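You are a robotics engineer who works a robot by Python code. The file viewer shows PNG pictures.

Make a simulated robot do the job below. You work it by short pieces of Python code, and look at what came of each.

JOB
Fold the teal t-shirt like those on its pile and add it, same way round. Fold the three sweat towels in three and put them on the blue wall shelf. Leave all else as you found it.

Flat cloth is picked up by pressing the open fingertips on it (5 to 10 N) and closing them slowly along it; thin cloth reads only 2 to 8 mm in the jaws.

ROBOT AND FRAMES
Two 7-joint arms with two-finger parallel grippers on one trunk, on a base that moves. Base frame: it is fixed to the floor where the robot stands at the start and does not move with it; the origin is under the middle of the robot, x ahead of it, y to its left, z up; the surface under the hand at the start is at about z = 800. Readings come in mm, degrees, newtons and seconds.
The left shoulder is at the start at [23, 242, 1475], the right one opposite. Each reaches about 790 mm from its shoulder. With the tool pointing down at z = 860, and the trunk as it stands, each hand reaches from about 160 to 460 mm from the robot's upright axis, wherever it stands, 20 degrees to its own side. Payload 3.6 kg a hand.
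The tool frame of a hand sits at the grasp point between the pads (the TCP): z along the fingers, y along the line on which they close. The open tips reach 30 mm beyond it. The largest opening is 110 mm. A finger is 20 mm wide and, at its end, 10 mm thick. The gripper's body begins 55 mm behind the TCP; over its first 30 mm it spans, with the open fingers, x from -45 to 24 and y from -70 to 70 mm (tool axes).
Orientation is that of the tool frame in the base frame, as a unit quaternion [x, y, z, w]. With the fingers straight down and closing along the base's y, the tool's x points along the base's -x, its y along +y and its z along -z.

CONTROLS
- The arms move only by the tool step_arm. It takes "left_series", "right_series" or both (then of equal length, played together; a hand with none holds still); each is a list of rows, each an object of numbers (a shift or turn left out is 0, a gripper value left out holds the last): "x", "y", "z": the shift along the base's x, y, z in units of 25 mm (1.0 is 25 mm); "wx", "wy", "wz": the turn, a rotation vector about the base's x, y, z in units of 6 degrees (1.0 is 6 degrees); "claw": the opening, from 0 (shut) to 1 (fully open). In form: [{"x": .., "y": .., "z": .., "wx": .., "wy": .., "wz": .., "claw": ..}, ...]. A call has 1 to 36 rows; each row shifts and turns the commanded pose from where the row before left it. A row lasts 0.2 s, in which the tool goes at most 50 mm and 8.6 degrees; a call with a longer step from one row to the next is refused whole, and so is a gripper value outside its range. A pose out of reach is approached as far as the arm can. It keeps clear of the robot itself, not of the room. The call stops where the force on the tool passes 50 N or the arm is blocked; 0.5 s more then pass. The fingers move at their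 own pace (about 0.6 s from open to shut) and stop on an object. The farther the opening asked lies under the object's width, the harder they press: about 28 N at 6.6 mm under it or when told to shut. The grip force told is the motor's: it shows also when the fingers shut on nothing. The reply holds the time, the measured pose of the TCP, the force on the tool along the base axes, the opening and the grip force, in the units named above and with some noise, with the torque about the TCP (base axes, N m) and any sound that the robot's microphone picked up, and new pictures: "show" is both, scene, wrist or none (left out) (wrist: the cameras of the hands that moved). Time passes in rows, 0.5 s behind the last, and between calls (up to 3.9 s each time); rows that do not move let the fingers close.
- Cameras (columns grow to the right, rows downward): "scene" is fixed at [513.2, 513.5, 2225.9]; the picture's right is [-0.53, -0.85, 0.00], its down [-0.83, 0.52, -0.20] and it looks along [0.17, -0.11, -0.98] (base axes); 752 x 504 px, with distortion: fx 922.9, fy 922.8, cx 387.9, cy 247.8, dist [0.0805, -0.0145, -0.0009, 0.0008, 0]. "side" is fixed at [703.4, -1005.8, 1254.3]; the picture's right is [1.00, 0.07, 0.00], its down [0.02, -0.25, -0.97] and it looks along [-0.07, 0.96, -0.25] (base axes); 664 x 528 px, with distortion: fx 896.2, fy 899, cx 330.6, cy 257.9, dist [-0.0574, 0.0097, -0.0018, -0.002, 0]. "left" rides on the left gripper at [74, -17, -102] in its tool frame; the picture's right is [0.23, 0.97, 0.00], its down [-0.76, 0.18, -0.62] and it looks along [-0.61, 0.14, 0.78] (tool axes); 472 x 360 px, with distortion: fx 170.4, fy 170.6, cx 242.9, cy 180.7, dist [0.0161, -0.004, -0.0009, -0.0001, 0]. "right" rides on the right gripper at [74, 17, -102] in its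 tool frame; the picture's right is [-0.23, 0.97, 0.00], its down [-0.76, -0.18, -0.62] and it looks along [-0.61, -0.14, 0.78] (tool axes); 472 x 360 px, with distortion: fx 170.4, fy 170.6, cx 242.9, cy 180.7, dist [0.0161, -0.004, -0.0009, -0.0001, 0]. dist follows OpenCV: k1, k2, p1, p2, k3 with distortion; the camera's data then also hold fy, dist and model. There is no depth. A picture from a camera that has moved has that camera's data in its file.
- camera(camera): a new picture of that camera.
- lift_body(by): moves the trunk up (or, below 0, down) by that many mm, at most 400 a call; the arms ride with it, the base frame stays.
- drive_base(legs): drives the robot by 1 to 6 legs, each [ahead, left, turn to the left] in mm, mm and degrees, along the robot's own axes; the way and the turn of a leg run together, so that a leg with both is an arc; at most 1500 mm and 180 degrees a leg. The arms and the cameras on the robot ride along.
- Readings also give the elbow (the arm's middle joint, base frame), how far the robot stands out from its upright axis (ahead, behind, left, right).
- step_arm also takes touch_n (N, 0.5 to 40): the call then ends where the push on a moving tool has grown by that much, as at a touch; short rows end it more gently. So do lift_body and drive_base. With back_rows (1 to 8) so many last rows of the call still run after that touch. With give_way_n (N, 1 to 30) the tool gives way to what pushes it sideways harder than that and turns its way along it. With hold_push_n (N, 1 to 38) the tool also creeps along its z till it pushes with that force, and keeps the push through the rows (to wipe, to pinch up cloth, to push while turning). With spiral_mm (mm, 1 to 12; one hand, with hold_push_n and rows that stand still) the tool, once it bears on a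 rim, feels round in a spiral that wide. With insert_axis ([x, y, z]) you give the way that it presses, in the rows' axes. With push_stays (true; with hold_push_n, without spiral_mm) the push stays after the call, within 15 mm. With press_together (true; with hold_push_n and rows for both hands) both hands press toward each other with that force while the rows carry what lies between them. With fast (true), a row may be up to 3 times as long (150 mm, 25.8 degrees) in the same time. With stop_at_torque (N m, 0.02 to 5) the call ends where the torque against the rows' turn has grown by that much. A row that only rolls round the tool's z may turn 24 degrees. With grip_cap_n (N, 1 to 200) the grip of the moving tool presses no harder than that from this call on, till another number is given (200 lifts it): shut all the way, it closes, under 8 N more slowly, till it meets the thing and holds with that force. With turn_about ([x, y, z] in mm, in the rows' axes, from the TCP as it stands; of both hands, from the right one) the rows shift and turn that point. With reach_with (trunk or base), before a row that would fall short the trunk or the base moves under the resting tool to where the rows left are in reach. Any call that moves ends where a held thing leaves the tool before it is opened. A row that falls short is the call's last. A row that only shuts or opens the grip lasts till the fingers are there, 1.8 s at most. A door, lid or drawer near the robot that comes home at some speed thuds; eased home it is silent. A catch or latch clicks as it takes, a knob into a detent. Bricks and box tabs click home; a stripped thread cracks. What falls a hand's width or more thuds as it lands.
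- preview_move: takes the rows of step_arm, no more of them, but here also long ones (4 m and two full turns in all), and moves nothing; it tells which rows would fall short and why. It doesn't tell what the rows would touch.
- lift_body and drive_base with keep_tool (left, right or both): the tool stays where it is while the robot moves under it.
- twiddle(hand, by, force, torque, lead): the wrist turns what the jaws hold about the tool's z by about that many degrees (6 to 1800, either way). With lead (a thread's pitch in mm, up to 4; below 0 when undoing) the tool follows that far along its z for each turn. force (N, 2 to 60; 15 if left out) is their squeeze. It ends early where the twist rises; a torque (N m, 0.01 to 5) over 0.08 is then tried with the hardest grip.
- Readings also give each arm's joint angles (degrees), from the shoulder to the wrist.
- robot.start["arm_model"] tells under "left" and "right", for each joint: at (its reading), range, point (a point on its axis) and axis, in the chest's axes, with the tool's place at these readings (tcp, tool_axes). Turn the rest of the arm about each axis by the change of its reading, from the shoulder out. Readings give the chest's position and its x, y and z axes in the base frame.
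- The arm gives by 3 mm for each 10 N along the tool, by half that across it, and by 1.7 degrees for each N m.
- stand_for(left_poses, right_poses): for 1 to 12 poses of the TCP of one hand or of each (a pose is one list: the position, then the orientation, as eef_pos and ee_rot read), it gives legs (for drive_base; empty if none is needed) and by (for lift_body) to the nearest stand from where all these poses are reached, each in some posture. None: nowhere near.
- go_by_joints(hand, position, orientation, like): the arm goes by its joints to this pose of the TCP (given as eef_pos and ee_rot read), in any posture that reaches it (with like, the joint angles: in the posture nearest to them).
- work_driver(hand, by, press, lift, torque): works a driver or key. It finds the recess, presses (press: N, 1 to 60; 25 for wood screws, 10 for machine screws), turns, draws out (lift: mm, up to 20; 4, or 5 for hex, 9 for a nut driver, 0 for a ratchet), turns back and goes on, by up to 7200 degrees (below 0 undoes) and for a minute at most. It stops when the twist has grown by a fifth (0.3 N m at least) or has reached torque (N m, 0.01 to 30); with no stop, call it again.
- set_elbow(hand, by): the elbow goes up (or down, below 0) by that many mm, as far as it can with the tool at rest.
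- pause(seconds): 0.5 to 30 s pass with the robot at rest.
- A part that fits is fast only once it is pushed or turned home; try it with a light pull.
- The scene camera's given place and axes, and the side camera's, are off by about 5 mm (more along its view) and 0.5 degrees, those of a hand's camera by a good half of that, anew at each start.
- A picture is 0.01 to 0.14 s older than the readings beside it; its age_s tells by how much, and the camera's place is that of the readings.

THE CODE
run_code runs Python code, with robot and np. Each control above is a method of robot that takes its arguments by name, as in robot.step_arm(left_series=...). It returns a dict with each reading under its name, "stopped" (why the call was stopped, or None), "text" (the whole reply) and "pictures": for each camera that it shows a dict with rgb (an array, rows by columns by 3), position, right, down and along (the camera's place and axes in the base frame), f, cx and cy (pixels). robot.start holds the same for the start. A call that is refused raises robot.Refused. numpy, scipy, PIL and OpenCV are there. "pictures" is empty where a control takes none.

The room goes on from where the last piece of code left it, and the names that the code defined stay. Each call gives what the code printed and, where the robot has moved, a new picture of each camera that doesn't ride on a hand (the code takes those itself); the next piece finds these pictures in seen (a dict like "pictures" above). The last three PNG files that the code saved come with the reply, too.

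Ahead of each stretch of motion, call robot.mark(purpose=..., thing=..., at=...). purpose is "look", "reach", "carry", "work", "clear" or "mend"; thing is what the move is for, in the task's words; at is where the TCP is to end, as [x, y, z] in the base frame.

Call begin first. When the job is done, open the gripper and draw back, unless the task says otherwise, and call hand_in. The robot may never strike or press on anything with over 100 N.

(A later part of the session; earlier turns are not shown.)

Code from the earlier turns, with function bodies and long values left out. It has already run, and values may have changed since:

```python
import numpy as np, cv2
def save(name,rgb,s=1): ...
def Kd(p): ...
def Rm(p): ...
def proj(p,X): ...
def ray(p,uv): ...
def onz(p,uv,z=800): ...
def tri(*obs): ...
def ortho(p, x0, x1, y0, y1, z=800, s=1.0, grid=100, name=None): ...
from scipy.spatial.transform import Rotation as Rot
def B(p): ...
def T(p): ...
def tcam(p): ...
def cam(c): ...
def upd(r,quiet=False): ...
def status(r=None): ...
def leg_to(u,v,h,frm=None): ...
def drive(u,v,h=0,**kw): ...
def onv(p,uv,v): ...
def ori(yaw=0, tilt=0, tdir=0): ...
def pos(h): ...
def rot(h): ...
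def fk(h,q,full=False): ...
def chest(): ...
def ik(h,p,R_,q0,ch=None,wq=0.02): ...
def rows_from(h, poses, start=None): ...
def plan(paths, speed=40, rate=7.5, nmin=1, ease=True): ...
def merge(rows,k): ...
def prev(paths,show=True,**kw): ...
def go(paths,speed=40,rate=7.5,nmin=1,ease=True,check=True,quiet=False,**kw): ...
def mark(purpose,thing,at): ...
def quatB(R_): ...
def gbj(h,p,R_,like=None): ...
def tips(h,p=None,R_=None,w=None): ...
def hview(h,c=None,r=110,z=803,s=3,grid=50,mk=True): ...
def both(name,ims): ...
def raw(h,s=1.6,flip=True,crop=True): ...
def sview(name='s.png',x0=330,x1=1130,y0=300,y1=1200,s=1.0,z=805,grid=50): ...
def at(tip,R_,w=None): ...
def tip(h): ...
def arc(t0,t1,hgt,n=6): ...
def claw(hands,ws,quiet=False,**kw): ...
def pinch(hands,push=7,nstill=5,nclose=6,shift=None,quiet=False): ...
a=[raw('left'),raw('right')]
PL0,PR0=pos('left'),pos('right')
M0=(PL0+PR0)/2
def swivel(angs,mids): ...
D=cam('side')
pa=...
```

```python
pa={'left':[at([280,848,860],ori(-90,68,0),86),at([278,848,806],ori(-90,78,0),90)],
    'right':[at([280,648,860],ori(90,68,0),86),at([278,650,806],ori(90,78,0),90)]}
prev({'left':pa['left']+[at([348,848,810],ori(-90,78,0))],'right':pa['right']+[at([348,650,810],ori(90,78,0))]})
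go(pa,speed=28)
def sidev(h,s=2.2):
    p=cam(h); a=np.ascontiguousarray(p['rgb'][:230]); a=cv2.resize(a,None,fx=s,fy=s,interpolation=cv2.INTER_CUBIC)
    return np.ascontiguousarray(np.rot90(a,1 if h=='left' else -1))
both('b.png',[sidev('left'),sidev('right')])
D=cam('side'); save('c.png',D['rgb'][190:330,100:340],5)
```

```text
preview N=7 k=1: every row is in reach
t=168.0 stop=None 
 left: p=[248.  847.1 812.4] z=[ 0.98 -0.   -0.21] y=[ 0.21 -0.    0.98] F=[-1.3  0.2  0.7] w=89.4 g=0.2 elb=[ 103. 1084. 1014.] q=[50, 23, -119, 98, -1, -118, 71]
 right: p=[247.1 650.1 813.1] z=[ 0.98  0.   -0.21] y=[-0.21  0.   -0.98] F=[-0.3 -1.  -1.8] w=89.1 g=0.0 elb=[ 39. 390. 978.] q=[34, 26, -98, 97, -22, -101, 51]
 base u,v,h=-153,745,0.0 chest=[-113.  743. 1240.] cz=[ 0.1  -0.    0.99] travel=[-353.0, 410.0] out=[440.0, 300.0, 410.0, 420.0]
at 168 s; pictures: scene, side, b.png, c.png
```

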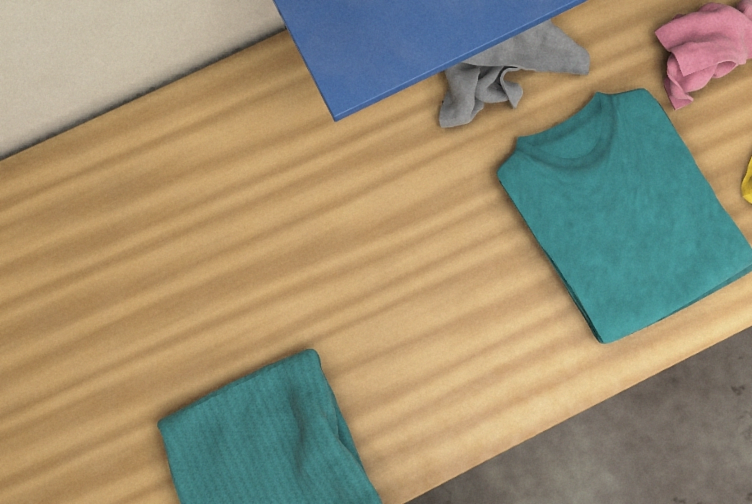

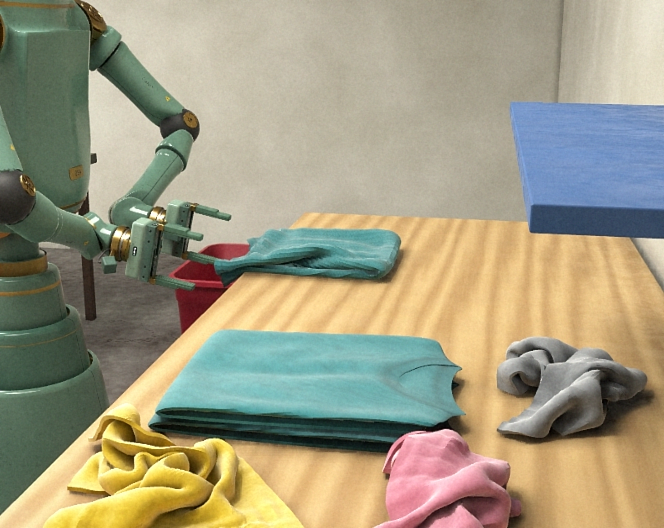

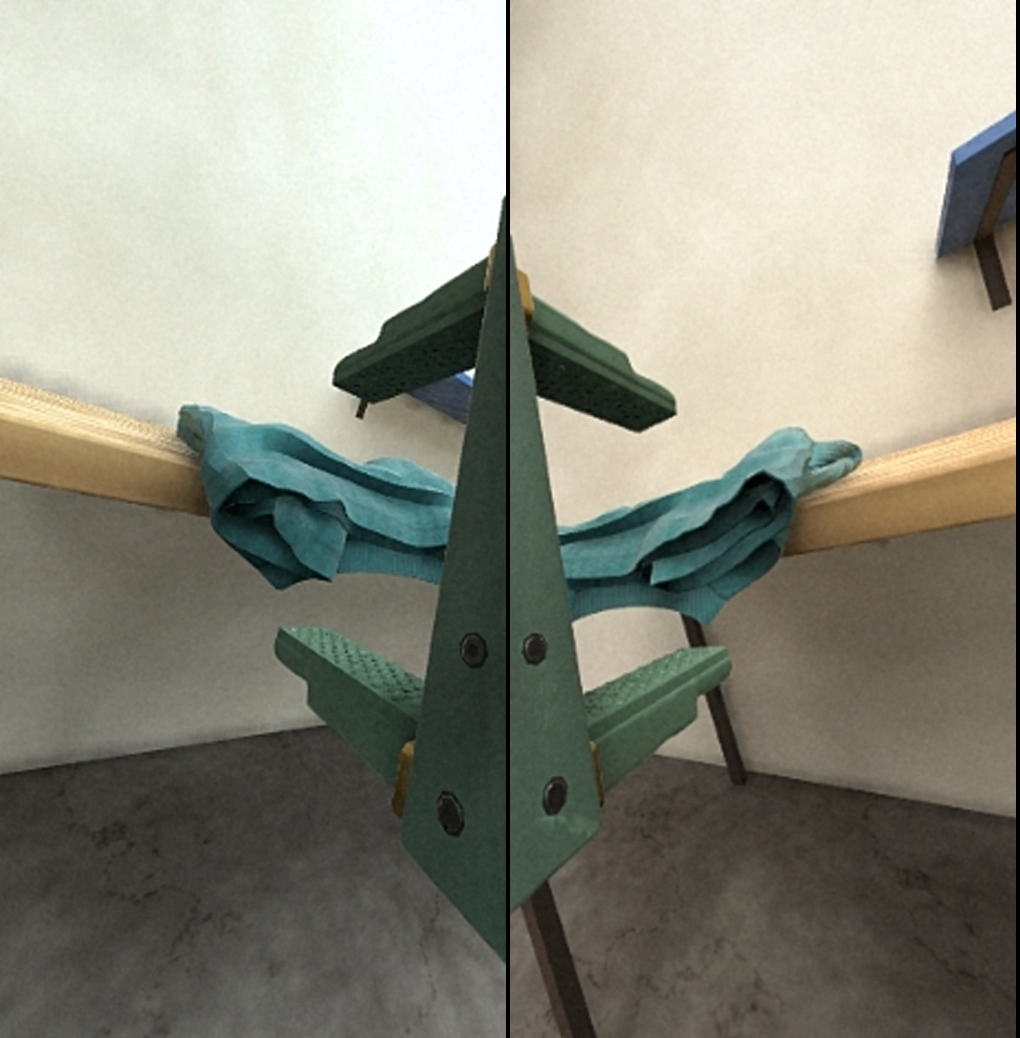

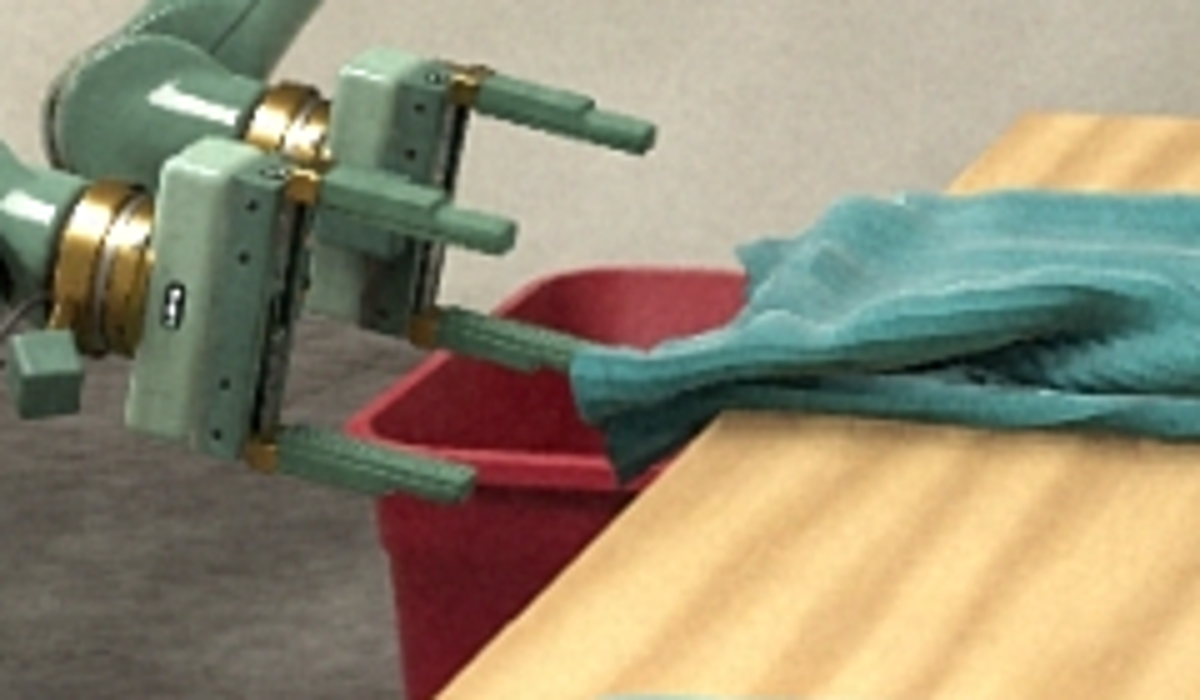

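```python
go({'left':[at([360,850,805],ori(-90,78,0),84)],'right':[at([352,650,805],ori(90,78,0),84)]},speed=20)
both('b.png',[sidev('left'),sidev('right')])
D=cam('side'); save('c.png',D['rgb'][190:330,120:340],5)
```

```text
t=169.9 stop=None 
 left: p=[330.9 850.5 811.8] z=[ 0.98 -0.   -0.2 ] y=[0.2  0.01 0.98] F=[-1.2 -0.   0.4] w=83.4 g=0.0 elb=[ 137. 1069. 1042.] q=[58, 20, -121, 88, 0, -103, 70]
 right: p=[323.4 649.8 811.3] z=[ 0.98 -0.   -0.21] y=[-0.21  0.   -0.98] F=[-0.3 -1.  -1.8] w=86.1 g=0.0 elb=[ 75. 406. 992.] q=[41, 23, -96, 87, -20, -91, 50]
 base u,v,h=-153,745,0.0 chest=[-113.  743. 1240.] cz=[ 0.1  -0.    0.99] travel=[-353.0, 410.0] out=[520.0, 300.0, 400.0, 400.0]
at 170 s; pictures: scene, side, b.png, c.png
```

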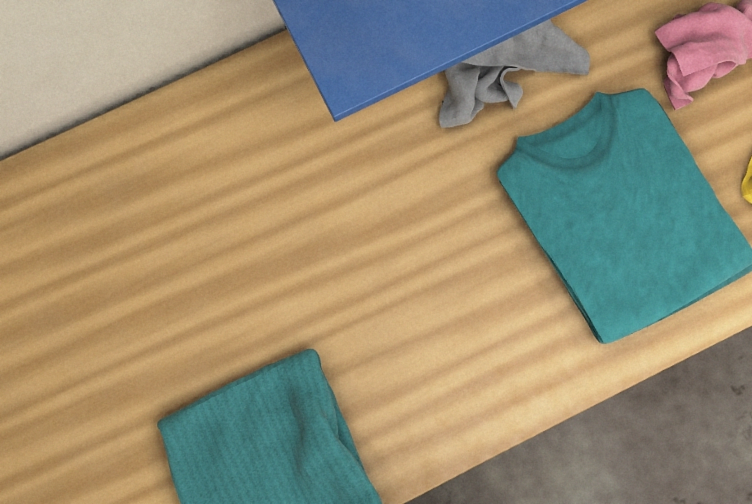

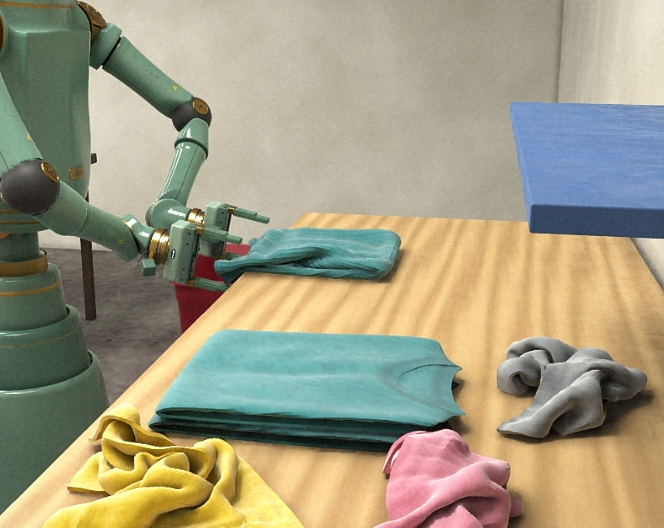

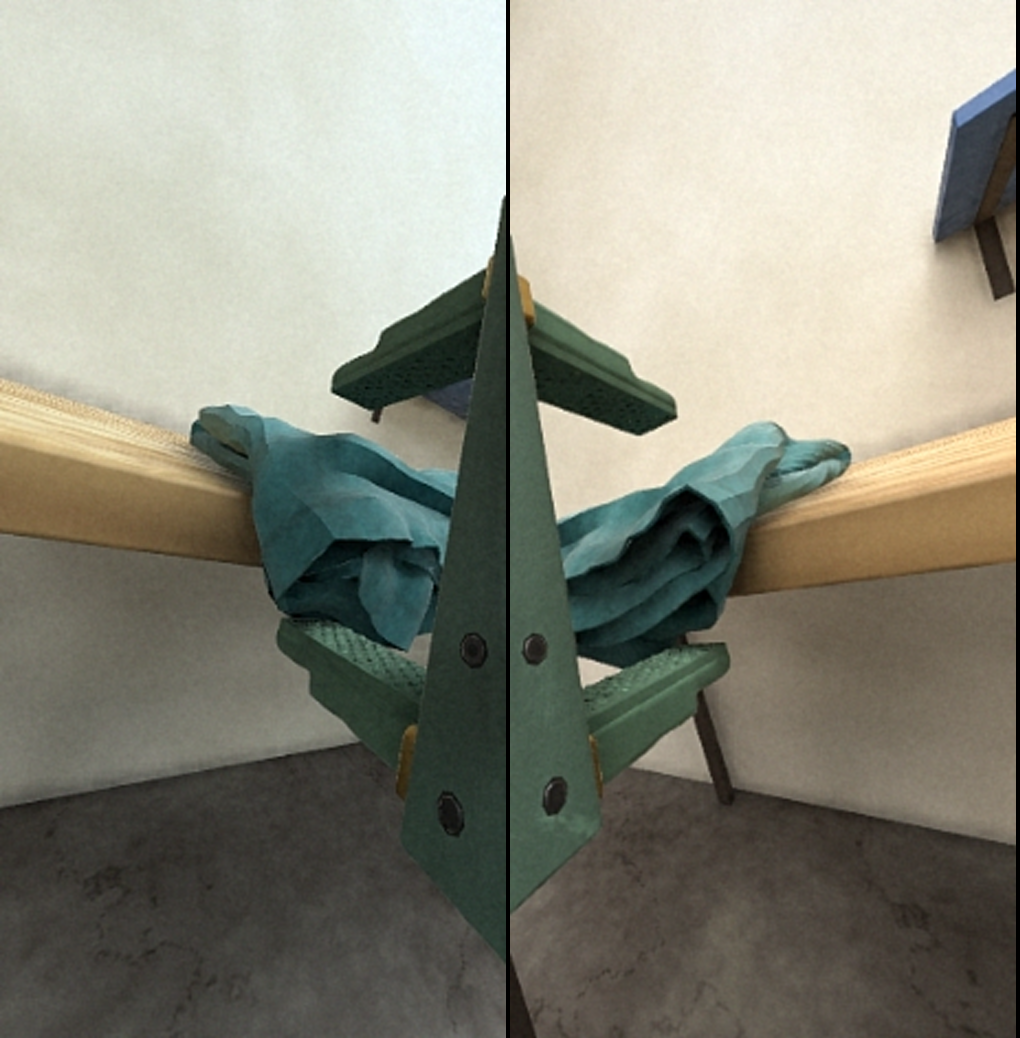

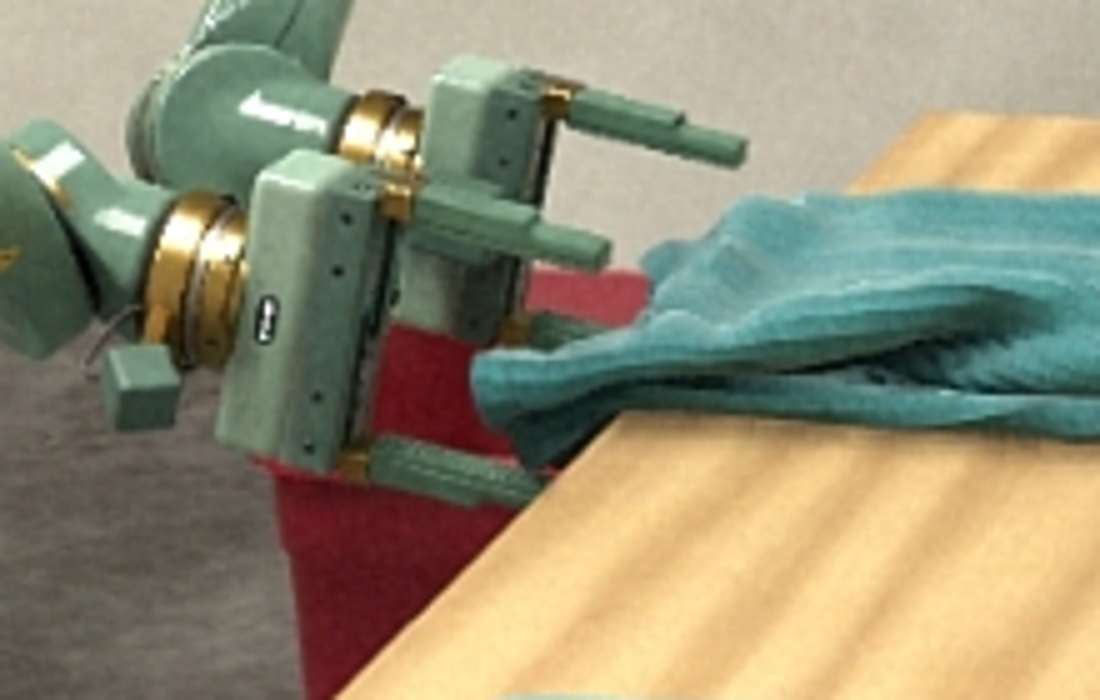

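```python
go({'left':[at([365,850,804],ori(-90,78,0),78),at([364,850,806],ori(-90,78,0),56),at([358,850,808],ori(-90,78,0),22)],
    'right':[at([354,650,804],ori(90,78,0),78),at([353,650,806],ori(90,78,0),56),at([347,650,808],ori(90,78,0),22)]},speed=3,quiet=True)
claw(['left','right'],[0,0,0])
both('b.png',[sidev('left'),sidev('right')])
D=cam('side'); save('c.png',D['rgb'][190:330,120:340],5)
```

```text
t=178.2 stop=None 
 left: p=[328.4 850.7 813.7] z=[ 0.98  0.01 -0.21] y=[ 0.21 -0.01  0.98] F=[-0.7 -0.6  1.9] w=8.1 g=12.0 elb=[ 136. 1070. 1041.] q=[58, 21, -120, 89, 0, -104, 69]
 right: p=[317.9 650.3 813.3] z=[ 0.98  0.   -0.2 ] y=[-0.2  -0.   -0.98] F=[-0.1 -0.8 -1.2] w=8.9 g=20.8 elb=[ 75. 403. 994.] q=[42, 23, -98, 88, -19, -92, 50]
 base u,v,h=-153,745,0.0 chest=[-113.  743. 1240.] cz=[ 0.1  -0.    0.99] travel=[-353.0, 410.0] out=[510.0, 300.0, 400.0, 400.0]
at 178 s; pictures: scene, side, b.png, c.png
```

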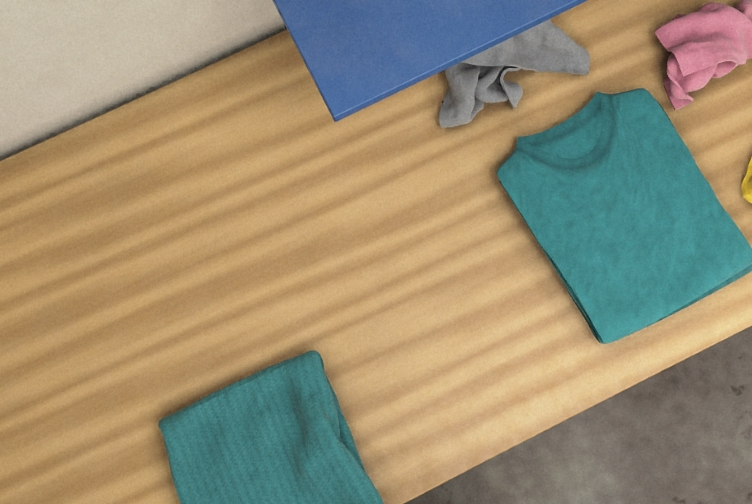

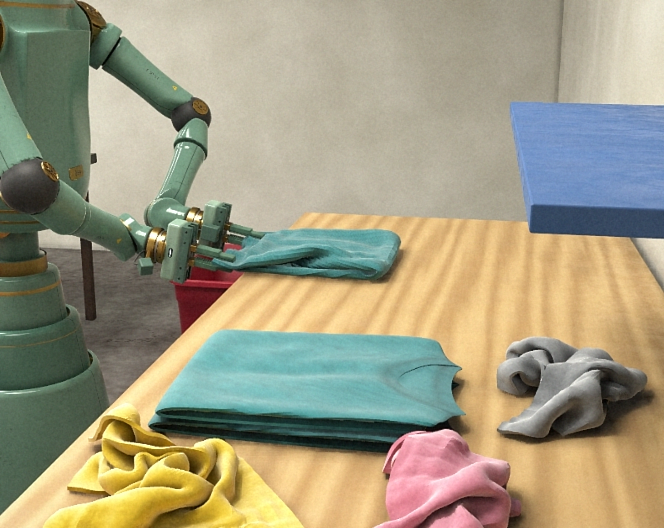

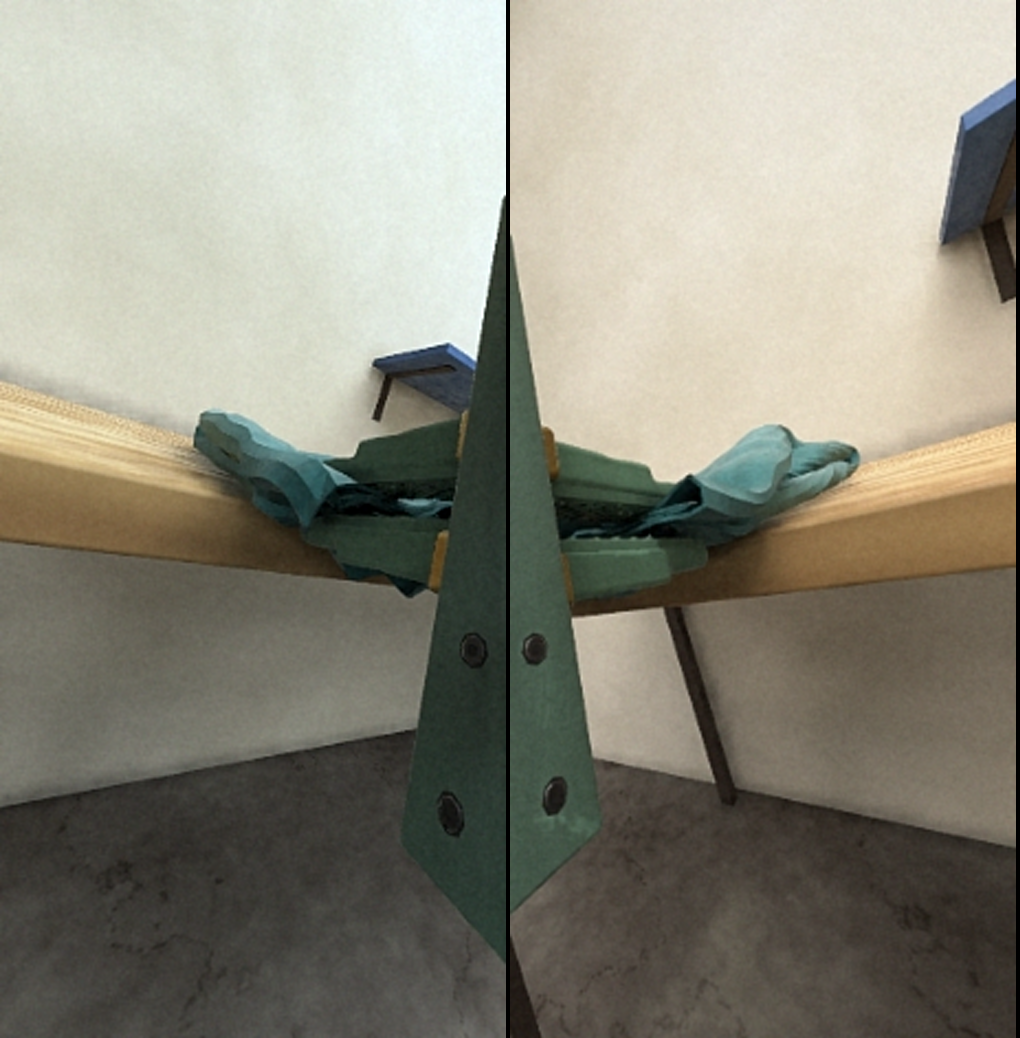

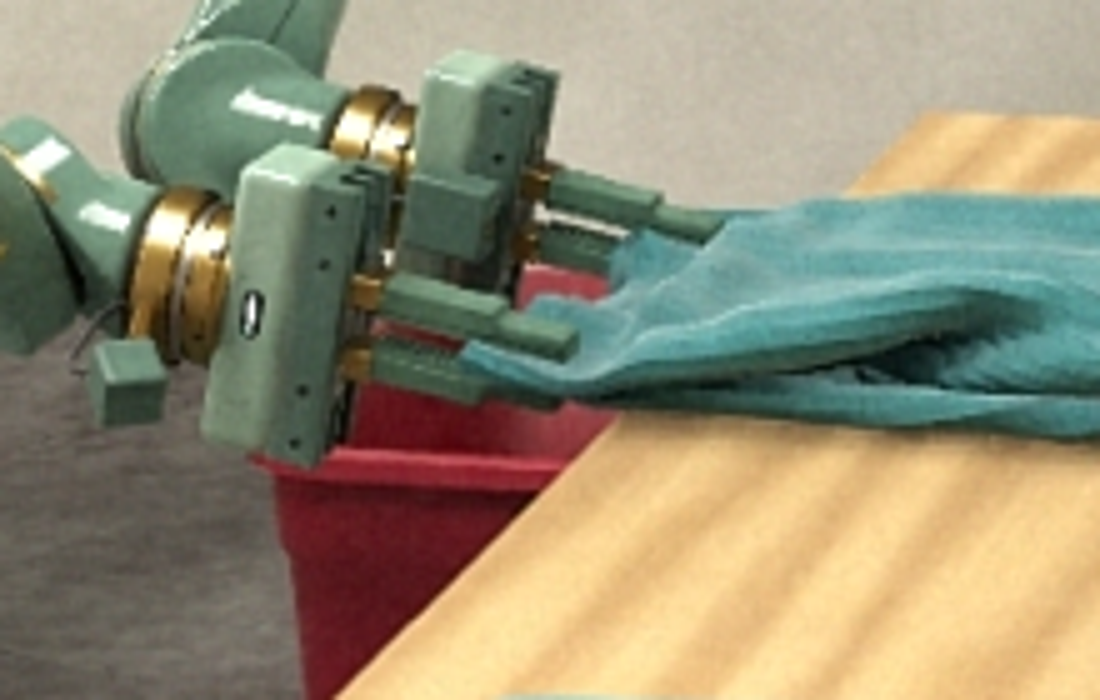

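```python
mark('carry','teal t-shirt',[752,88,890])
pts=[((375,890),64),((420,1010),46),((445,1110),32),((440,1165),24)]
pa={'left':[at([u+5,850,z-3],ori(-90,t,0)) for (u,z),t in pts],'right':[at([u-3,650,z+3],ori(90,t,0)) for (u,z),t in pts]}
# lay-down, as seen from the present stand (base 323 mm further back)
lay=[((452,1140),16),((520,1030),10),((620,935),4),((700,885),0),((755,862),0)]
prev({'left':pa['left']+[at([u-323,850,z],ori(-90,t,0)) for (u,z),t in lay],'right':pa['right']+[at([u-323,650,z],ori(90,t,0)) for (u,z),t in lay]})
go(pa,speed=28)
both('b.png',[sidev('left',1.6),sidev('right',1.6)])
D=cam('side'); save('c.png',D['rgb'][20:300,160:400],3.5)
```

```text
preview N=35 k=1: left hand would fall short: row 22 (row 22: joint 4 at its end (1 is at the shoulder); short by 6.0 mm and 1.0 degrees; another posture of the arm reaches the last pose; with reach_with the robot looks for a place from which the rows are in reach)
t=181.8 stop=None 
 left: p=[ 432.5  849.8 1189.2] z=[ 0.4  -0.   -0.92] y=[0.92 0.   0.4 ] F=[-0.3 -0.3 -0.2] w=7.6 g=11.1 elb=[ 191. 1086. 1327.] q=[114, 24, -93, 84, 116, -101, 2]
 right: p=[ 423.7  649.5 1196.3] z=[ 0.41 -0.   -0.91] y=[-0.91 -0.   -0.41] F=[-0.3  0.1 -1.3] w=8.4 g=19.4 elb=[ 210.  430. 1242.] q=[94, 18, -62, 84, 112, -133, 16]
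 base u,v,h=-153,745,0.0 chest=[-113.  743. 1240.] cz=[ 0.1  -0.    0.99] travel=[-353.0, 410.0] out=[610.0, 300.0, 410.0, 390.0]
at 182 s; pictures: scene, side, b.png, c.png
```

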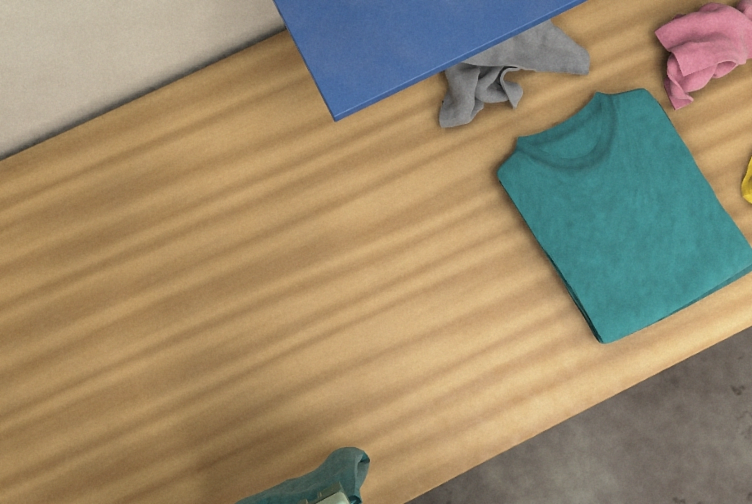

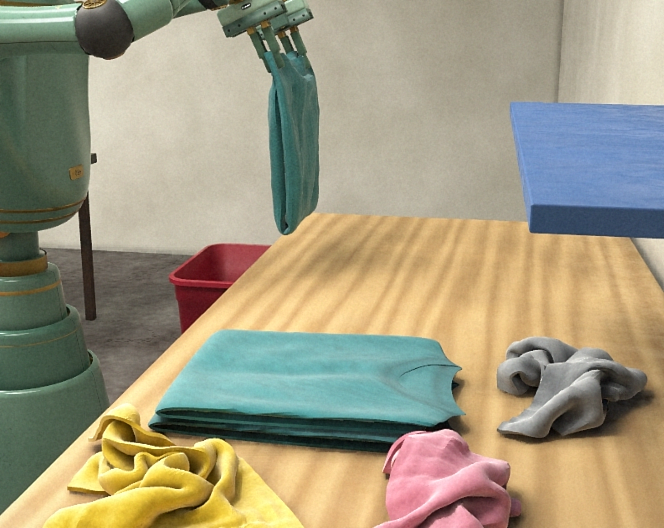

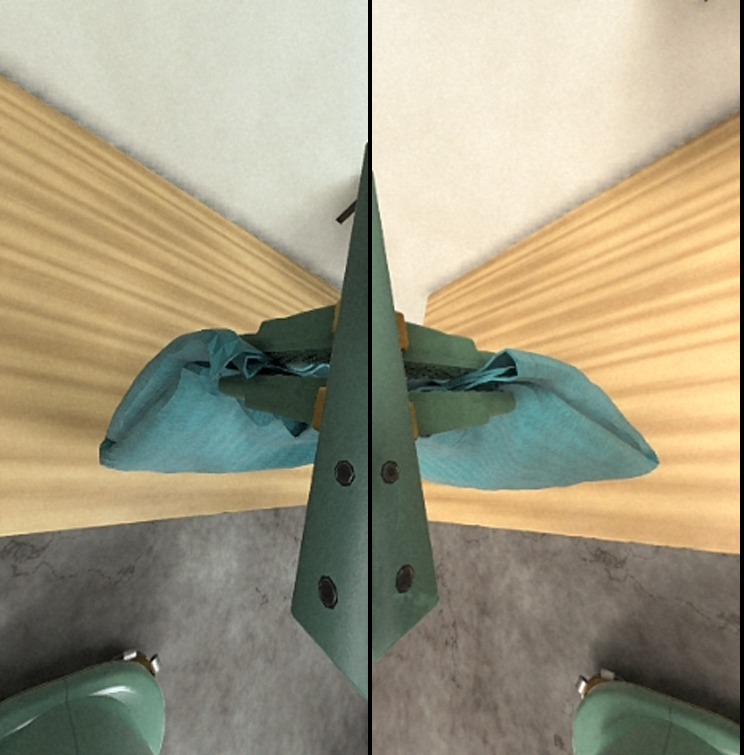

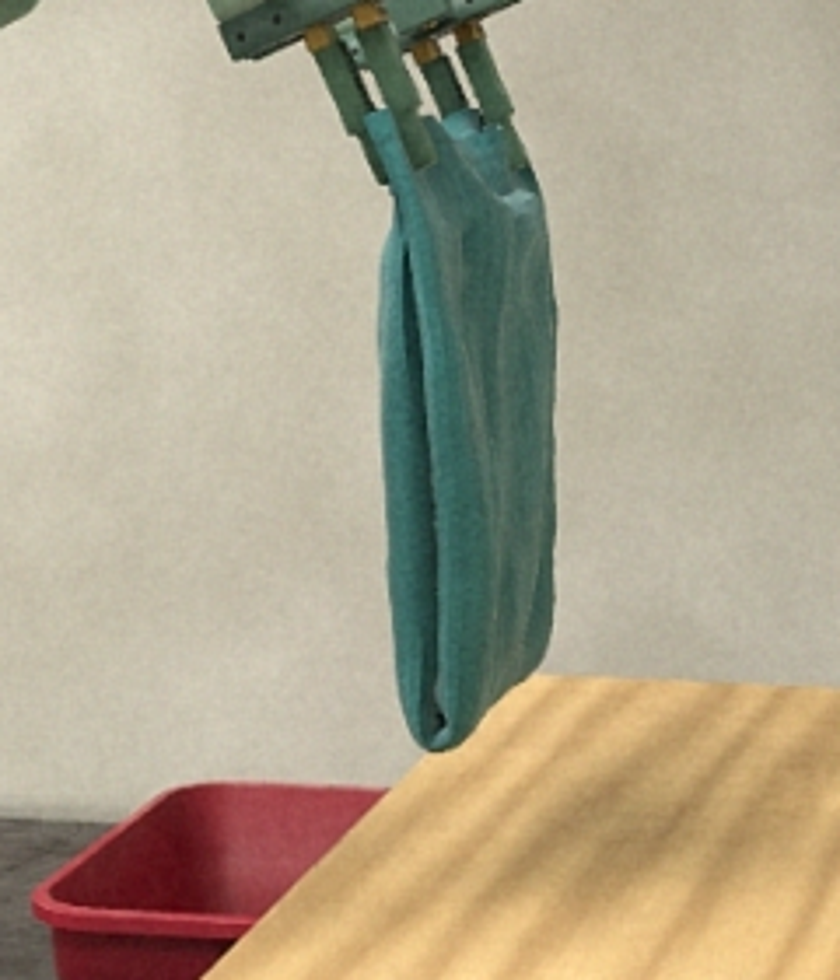

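```python
print(onv(D,(286,234),612),onv(D,(314,210),875))
pa={'left':[at([172,850,1168],ori(-90,8,0))],'right':[at([164,650,1174],ori(90,8,0))]}
lay=[((452,1140),8),((520,1030),6),((620,935),3),((700,885),0),((755,862),0)]
prev({'left':pa['left']+[at([u-303,850,z],ori(-90,t,0)) for (u,z),t in lay],'right':pa['right']+[at([u-303,650,z],ori(90,t,0)) for (u,z),t in lay]})
go(pa,speed=30,quiet=True)
drive(150,78,2)
both('b.png',[sidev('left',1.6),sidev('right',1.6)])
sview(x0=300,x1=900,y0=-200,y1=400,s=1.4,z=835)
```

```text
[447. 612. 884.] [448. 875. 875.]
preview N=22 k=1: every row is in reach
t=189.9 stop=None 
 left: p=[ 456.7  199.6 1197.3] z=[ 0.14  0.01 -0.99] y=[0.99 0.03 0.14] F=[ 0.1 -0.4 -0.3] w=7.6 g=11.1 elb=[ 402.  487. 1404.] q=[134, 35, -96, 130, 147, -100, 33]
 right: p=[ 454.7   -1.5 1203.5] z=[ 0.14  0.01 -0.99] y=[-0.99 -0.03 -0.14] F=[ 0.1 -0.1 -0.7] w=8.4 g=18.8 elb=[ 474. -283. 1337.] q=[115, 30, -75, 129, 154, -124, 55]
 base u,v,h=139,83,1.6 chest=[ 179.   83. 1239.] cz=[0.11 0.   0.99] travel=[-352.0, 411.0] out=[400.0, 300.0, 460.0, 440.0]
at 190 s; pictures: scene, side, b.png, s.png
```

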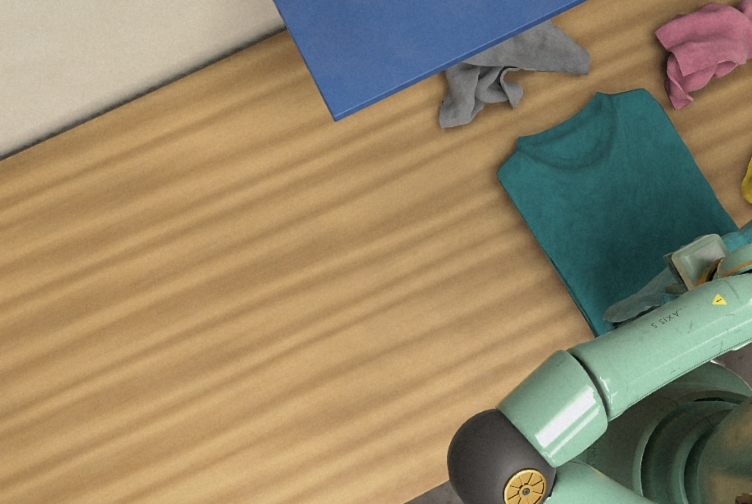

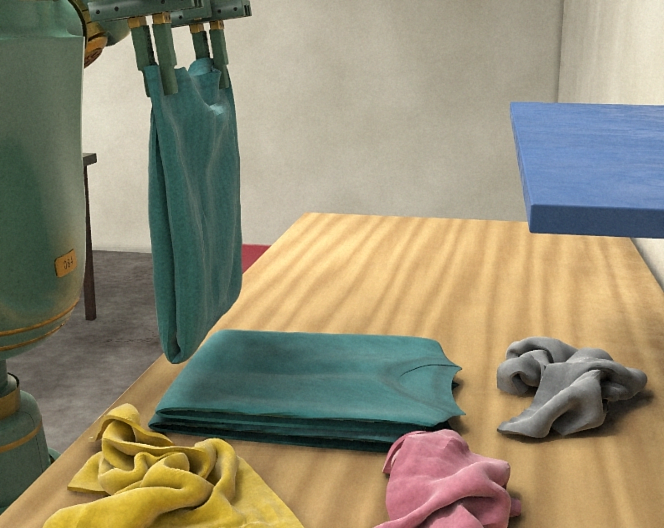

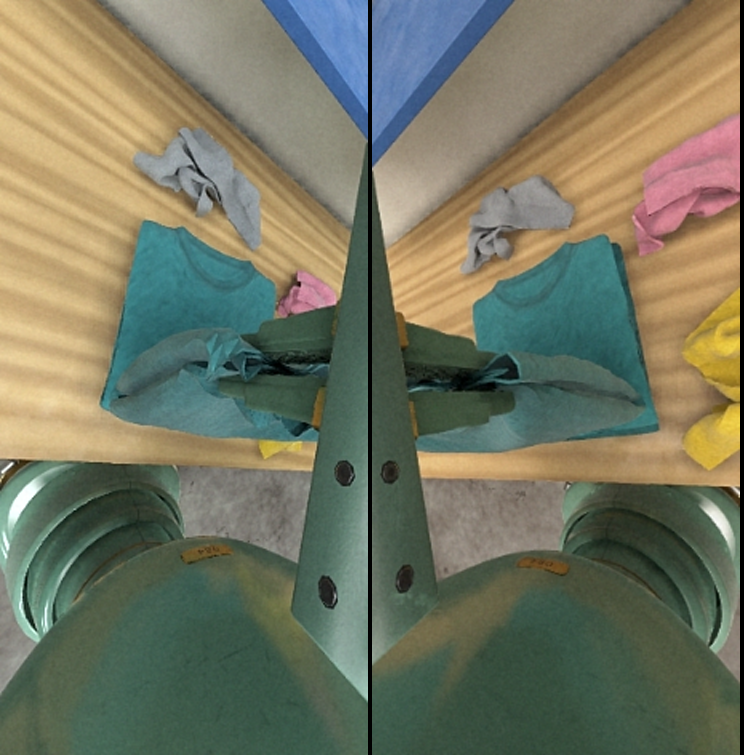

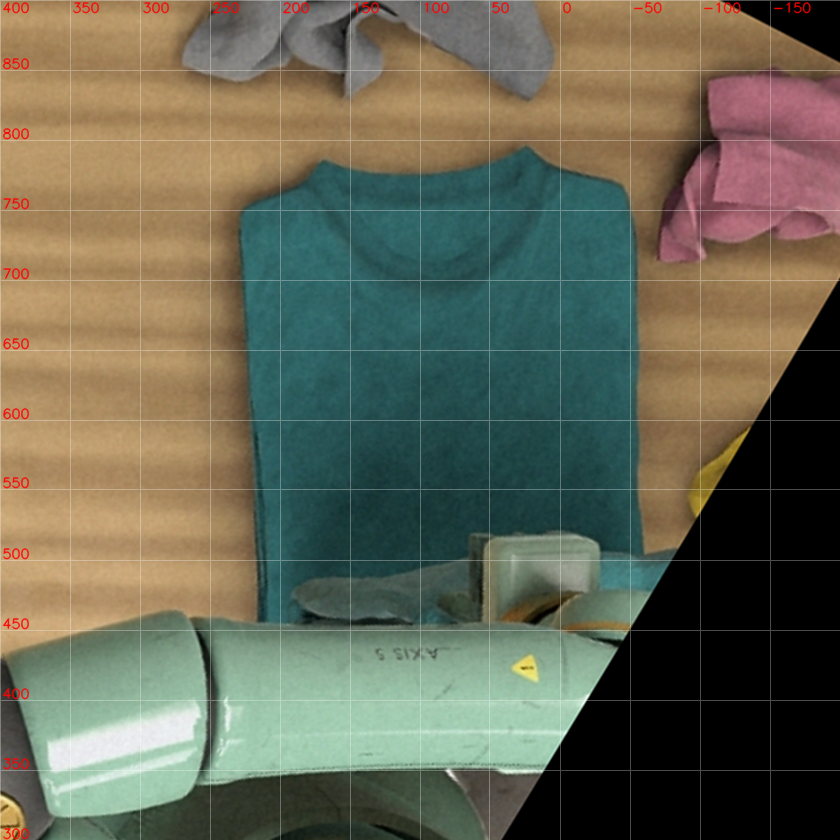

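```python
L1=cam('left');R1=cam('right');D=cam('side')
a=[ortho(L1,380,830,50,300,z=832,s=1.8,grid=50),ortho(L1,380,830,50,300,z=890,s=1.8,grid=50),ortho(R1,380,830,-120,100,z=890,s=1.8,grid=50),ortho(R1,380,830,-120,100,z=832,s=1.8,grid=50)]
both('a.png',a)
print(onv(D,(175,364),-40),onv(D,(241,290),225), onv(D,(158,408),-55),onv(D,(300,415),-55),onv(D,(430,422),-50))
```

```text
[467. -40. 886.] [470. 225. 894.] [450. -55. 838.] [612. -55. 843.] [752. -50. 844.]
at 190 s; pictures: a.png
```

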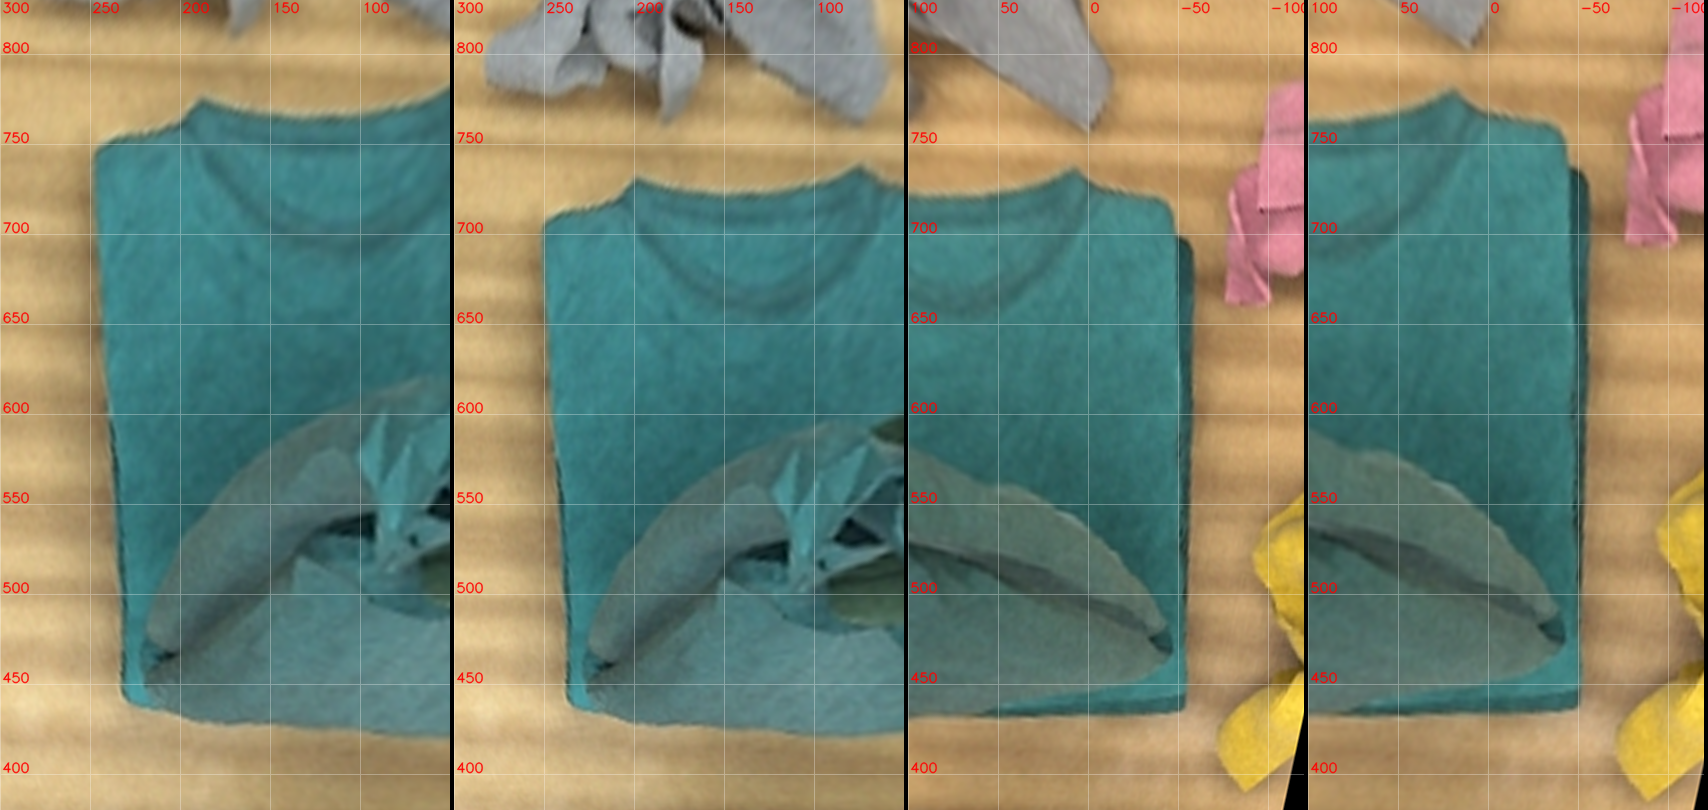

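```python
lay=[((457,1122),8,0),((480,1092),7,.1),((552,1036),5,.35),((642,962),3,.65),((700,900),1,.9),((724,868),0,1)]
pa={'left':[at([u-6*f,200+6.5*f,z-3],ori(-88,t,2)) for (u,z),t,f in lay],'right':[at([u+5*f,-1+6.5*f,z+3*(1-f)],ori(92,t,2)) for (u,z),t,f in lay]}
go(pa,speed=22)
both('b.png',[sidev('left',1.8),sidev('right',1.8)])
sview(x0=300,x1=900,y0=-200,y1=400,s=1.4,z=848)
D=cam('side'); save('c.png',D['rgb'][260:470,130:500],3.5)
```

```text
t=194.9 stop=None 
 left: p=[717.7 206.9 895.1] z=[-0. -0. -1.] y=[ 1.    0.03 -0.  ] F=[-0.7 -1.   0.9] w=7.8 g=11.2 elb=[ 494.  372. 1168.] q=[84, 12, -99, 55, 113, -88, -20]
 right: p=[729.1   6.2 898.4] z=[-0.  0. -1.] y=[-1.   -0.04  0.  ] F=[-0.6  0.   0.3] w=8.4 g=19.3 elb=[ 493. -159. 1112.] q=[70, 7, -66, 50, 92, -107, -18]
 base u,v,h=139,83,1.6 chest=[ 179.   84. 1239.] cz=[0.11 0.   0.99] travel=[-352.0, 411.0] out=[640.0, 300.0, 350.0, 330.0]
at 196 s; pictures: scene, side, b.png, s.png, c.png
```

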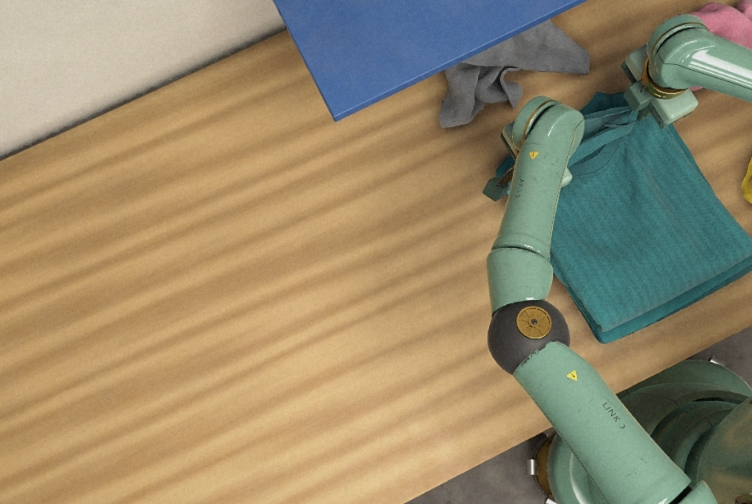

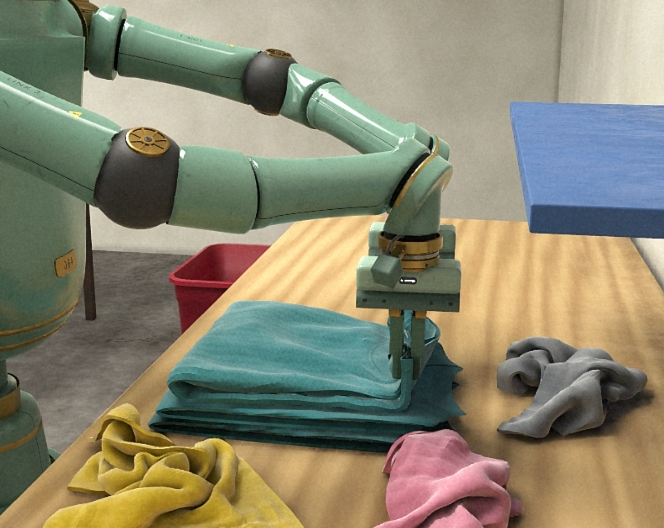

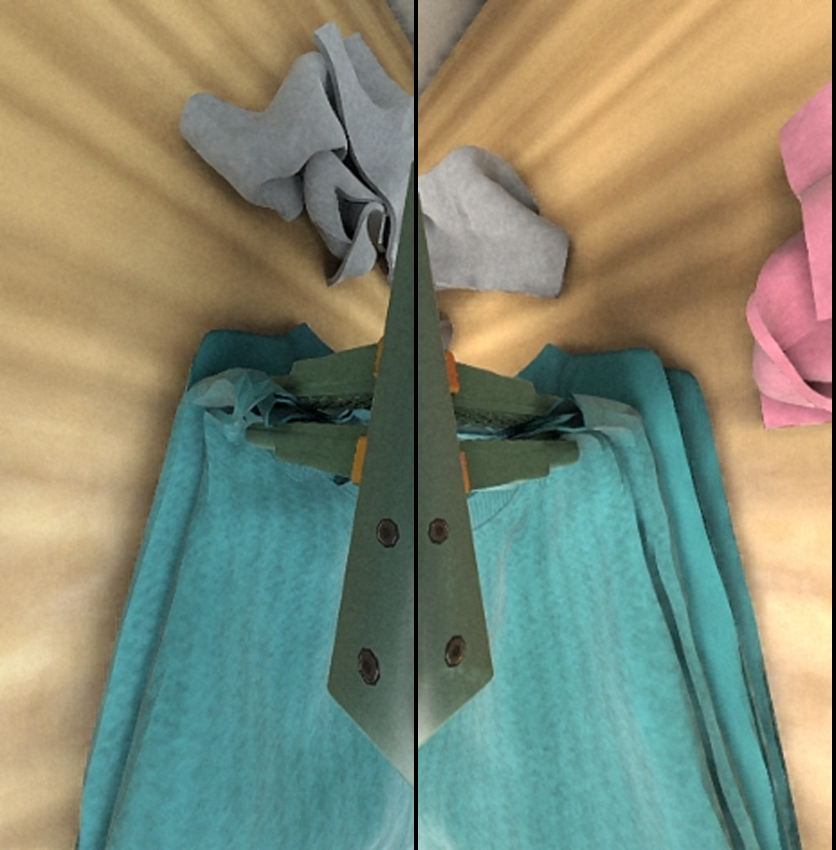

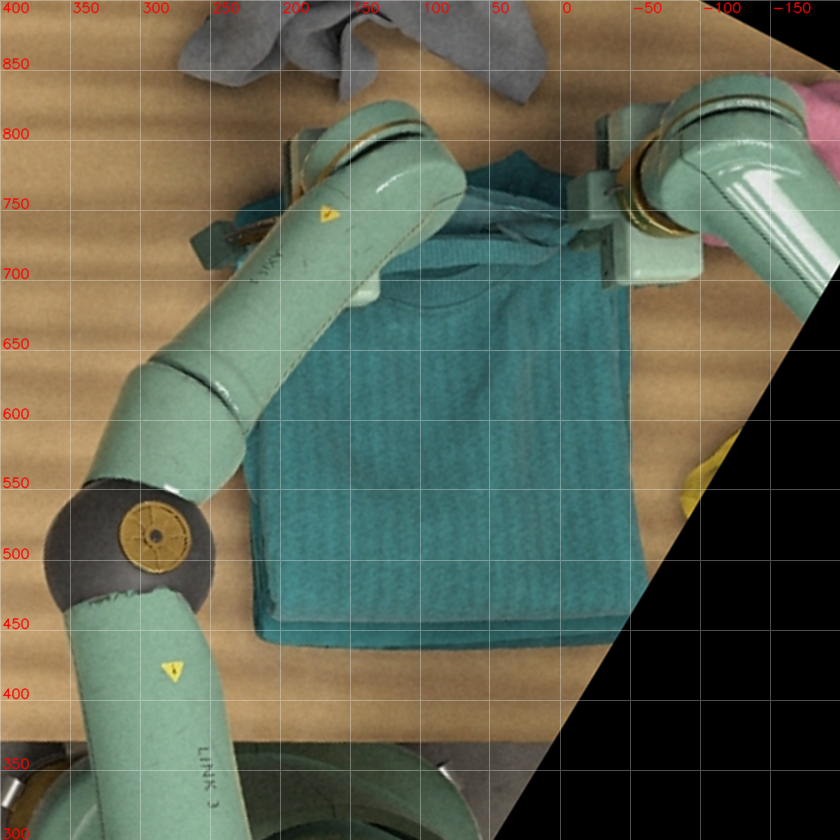

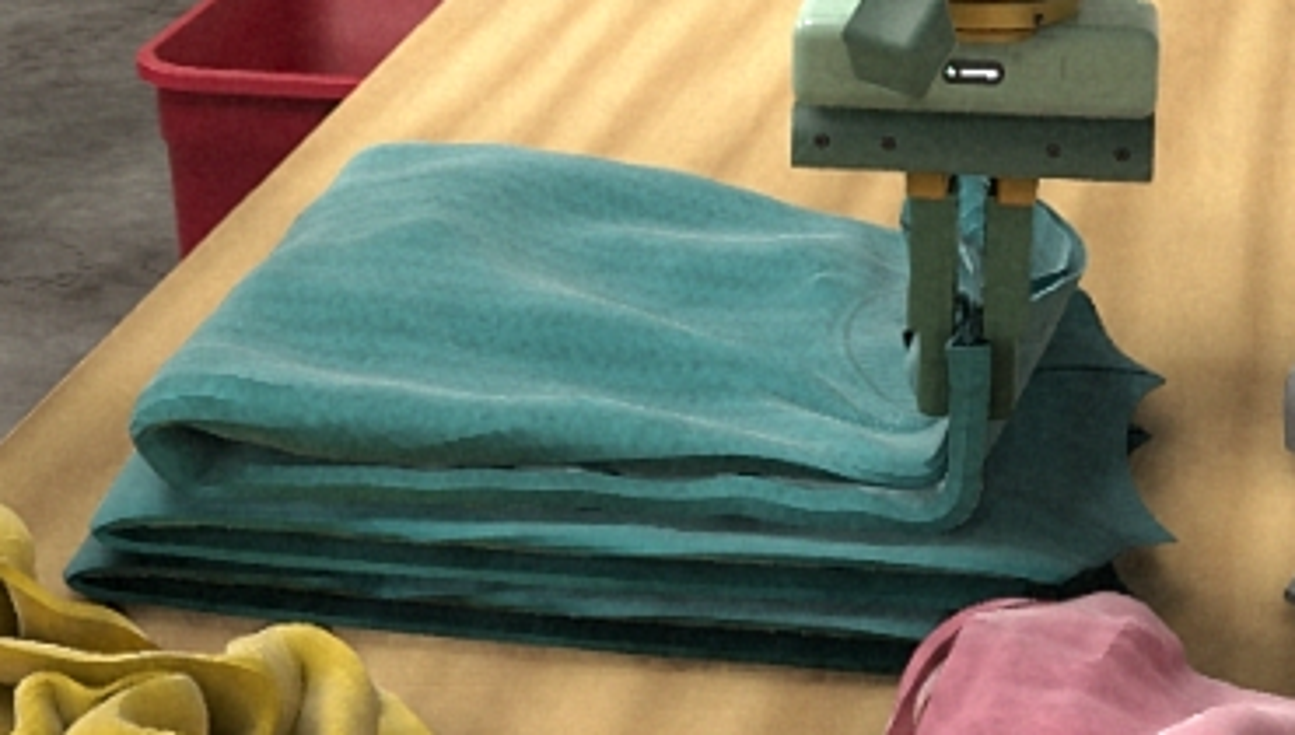

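```python
mark('clear','teal t-shirt',[740,100,960])
go({'left':[at([722,206,866],ori(-88,2,2),34),at([760,206,869],ori(-88,14,2),38),at([800,206,876],ori(-88,27,2),38),at([790,225,930],ori(-88,27,2),40)],
    'right':[at([733,6,868],ori(92,2,2),34),at([770,6,870],ori(92,14,2),38),at([806,6,876],ori(92,27,2),38),at([795,-12,930],ori(92,27,2),40)]},speed=16,rate=5)
both('b.png',[sidev('left',1.8),sidev('right',1.8)])
sview(x0=400,x1=900,y0=-150,y1=350,s=1.6,z=855)
D=cam('side'); save('c.png',D['rgb'][260:470,130:500],3.5)
```

```text
t=198.6 stop=None 
 left: p=[776.7 224.6 956.7] z=[ 0.45  0.01 -0.89] y=[0.89 0.03 0.45] F=[-0.2  0.2  0.6] w=38.6 g=0.1 elb=[ 490.  417. 1203.] q=[91, 20, -103, 72, 85, -70, -8]
 right: p=[780.8 -12.8 956.9] z=[ 0.46  0.01 -0.89] y=[-0.89 -0.03 -0.46] F=[ 0.1 -0.8 -1.1] w=38.3 g=0.0 elb=[ 487. -218. 1114.] q=[70, 18, -67, 72, 69, -92, -14]
 base u,v,h=139,83,1.6 chest=[ 179.   84. 1239.] cz=[0.11 0.   0.99] travel=[-352.0, 411.0] out=[680.0, 300.0, 400.0, 390.0]
at 199 s; pictures: scene, side, b.png, s.png, c.png
```

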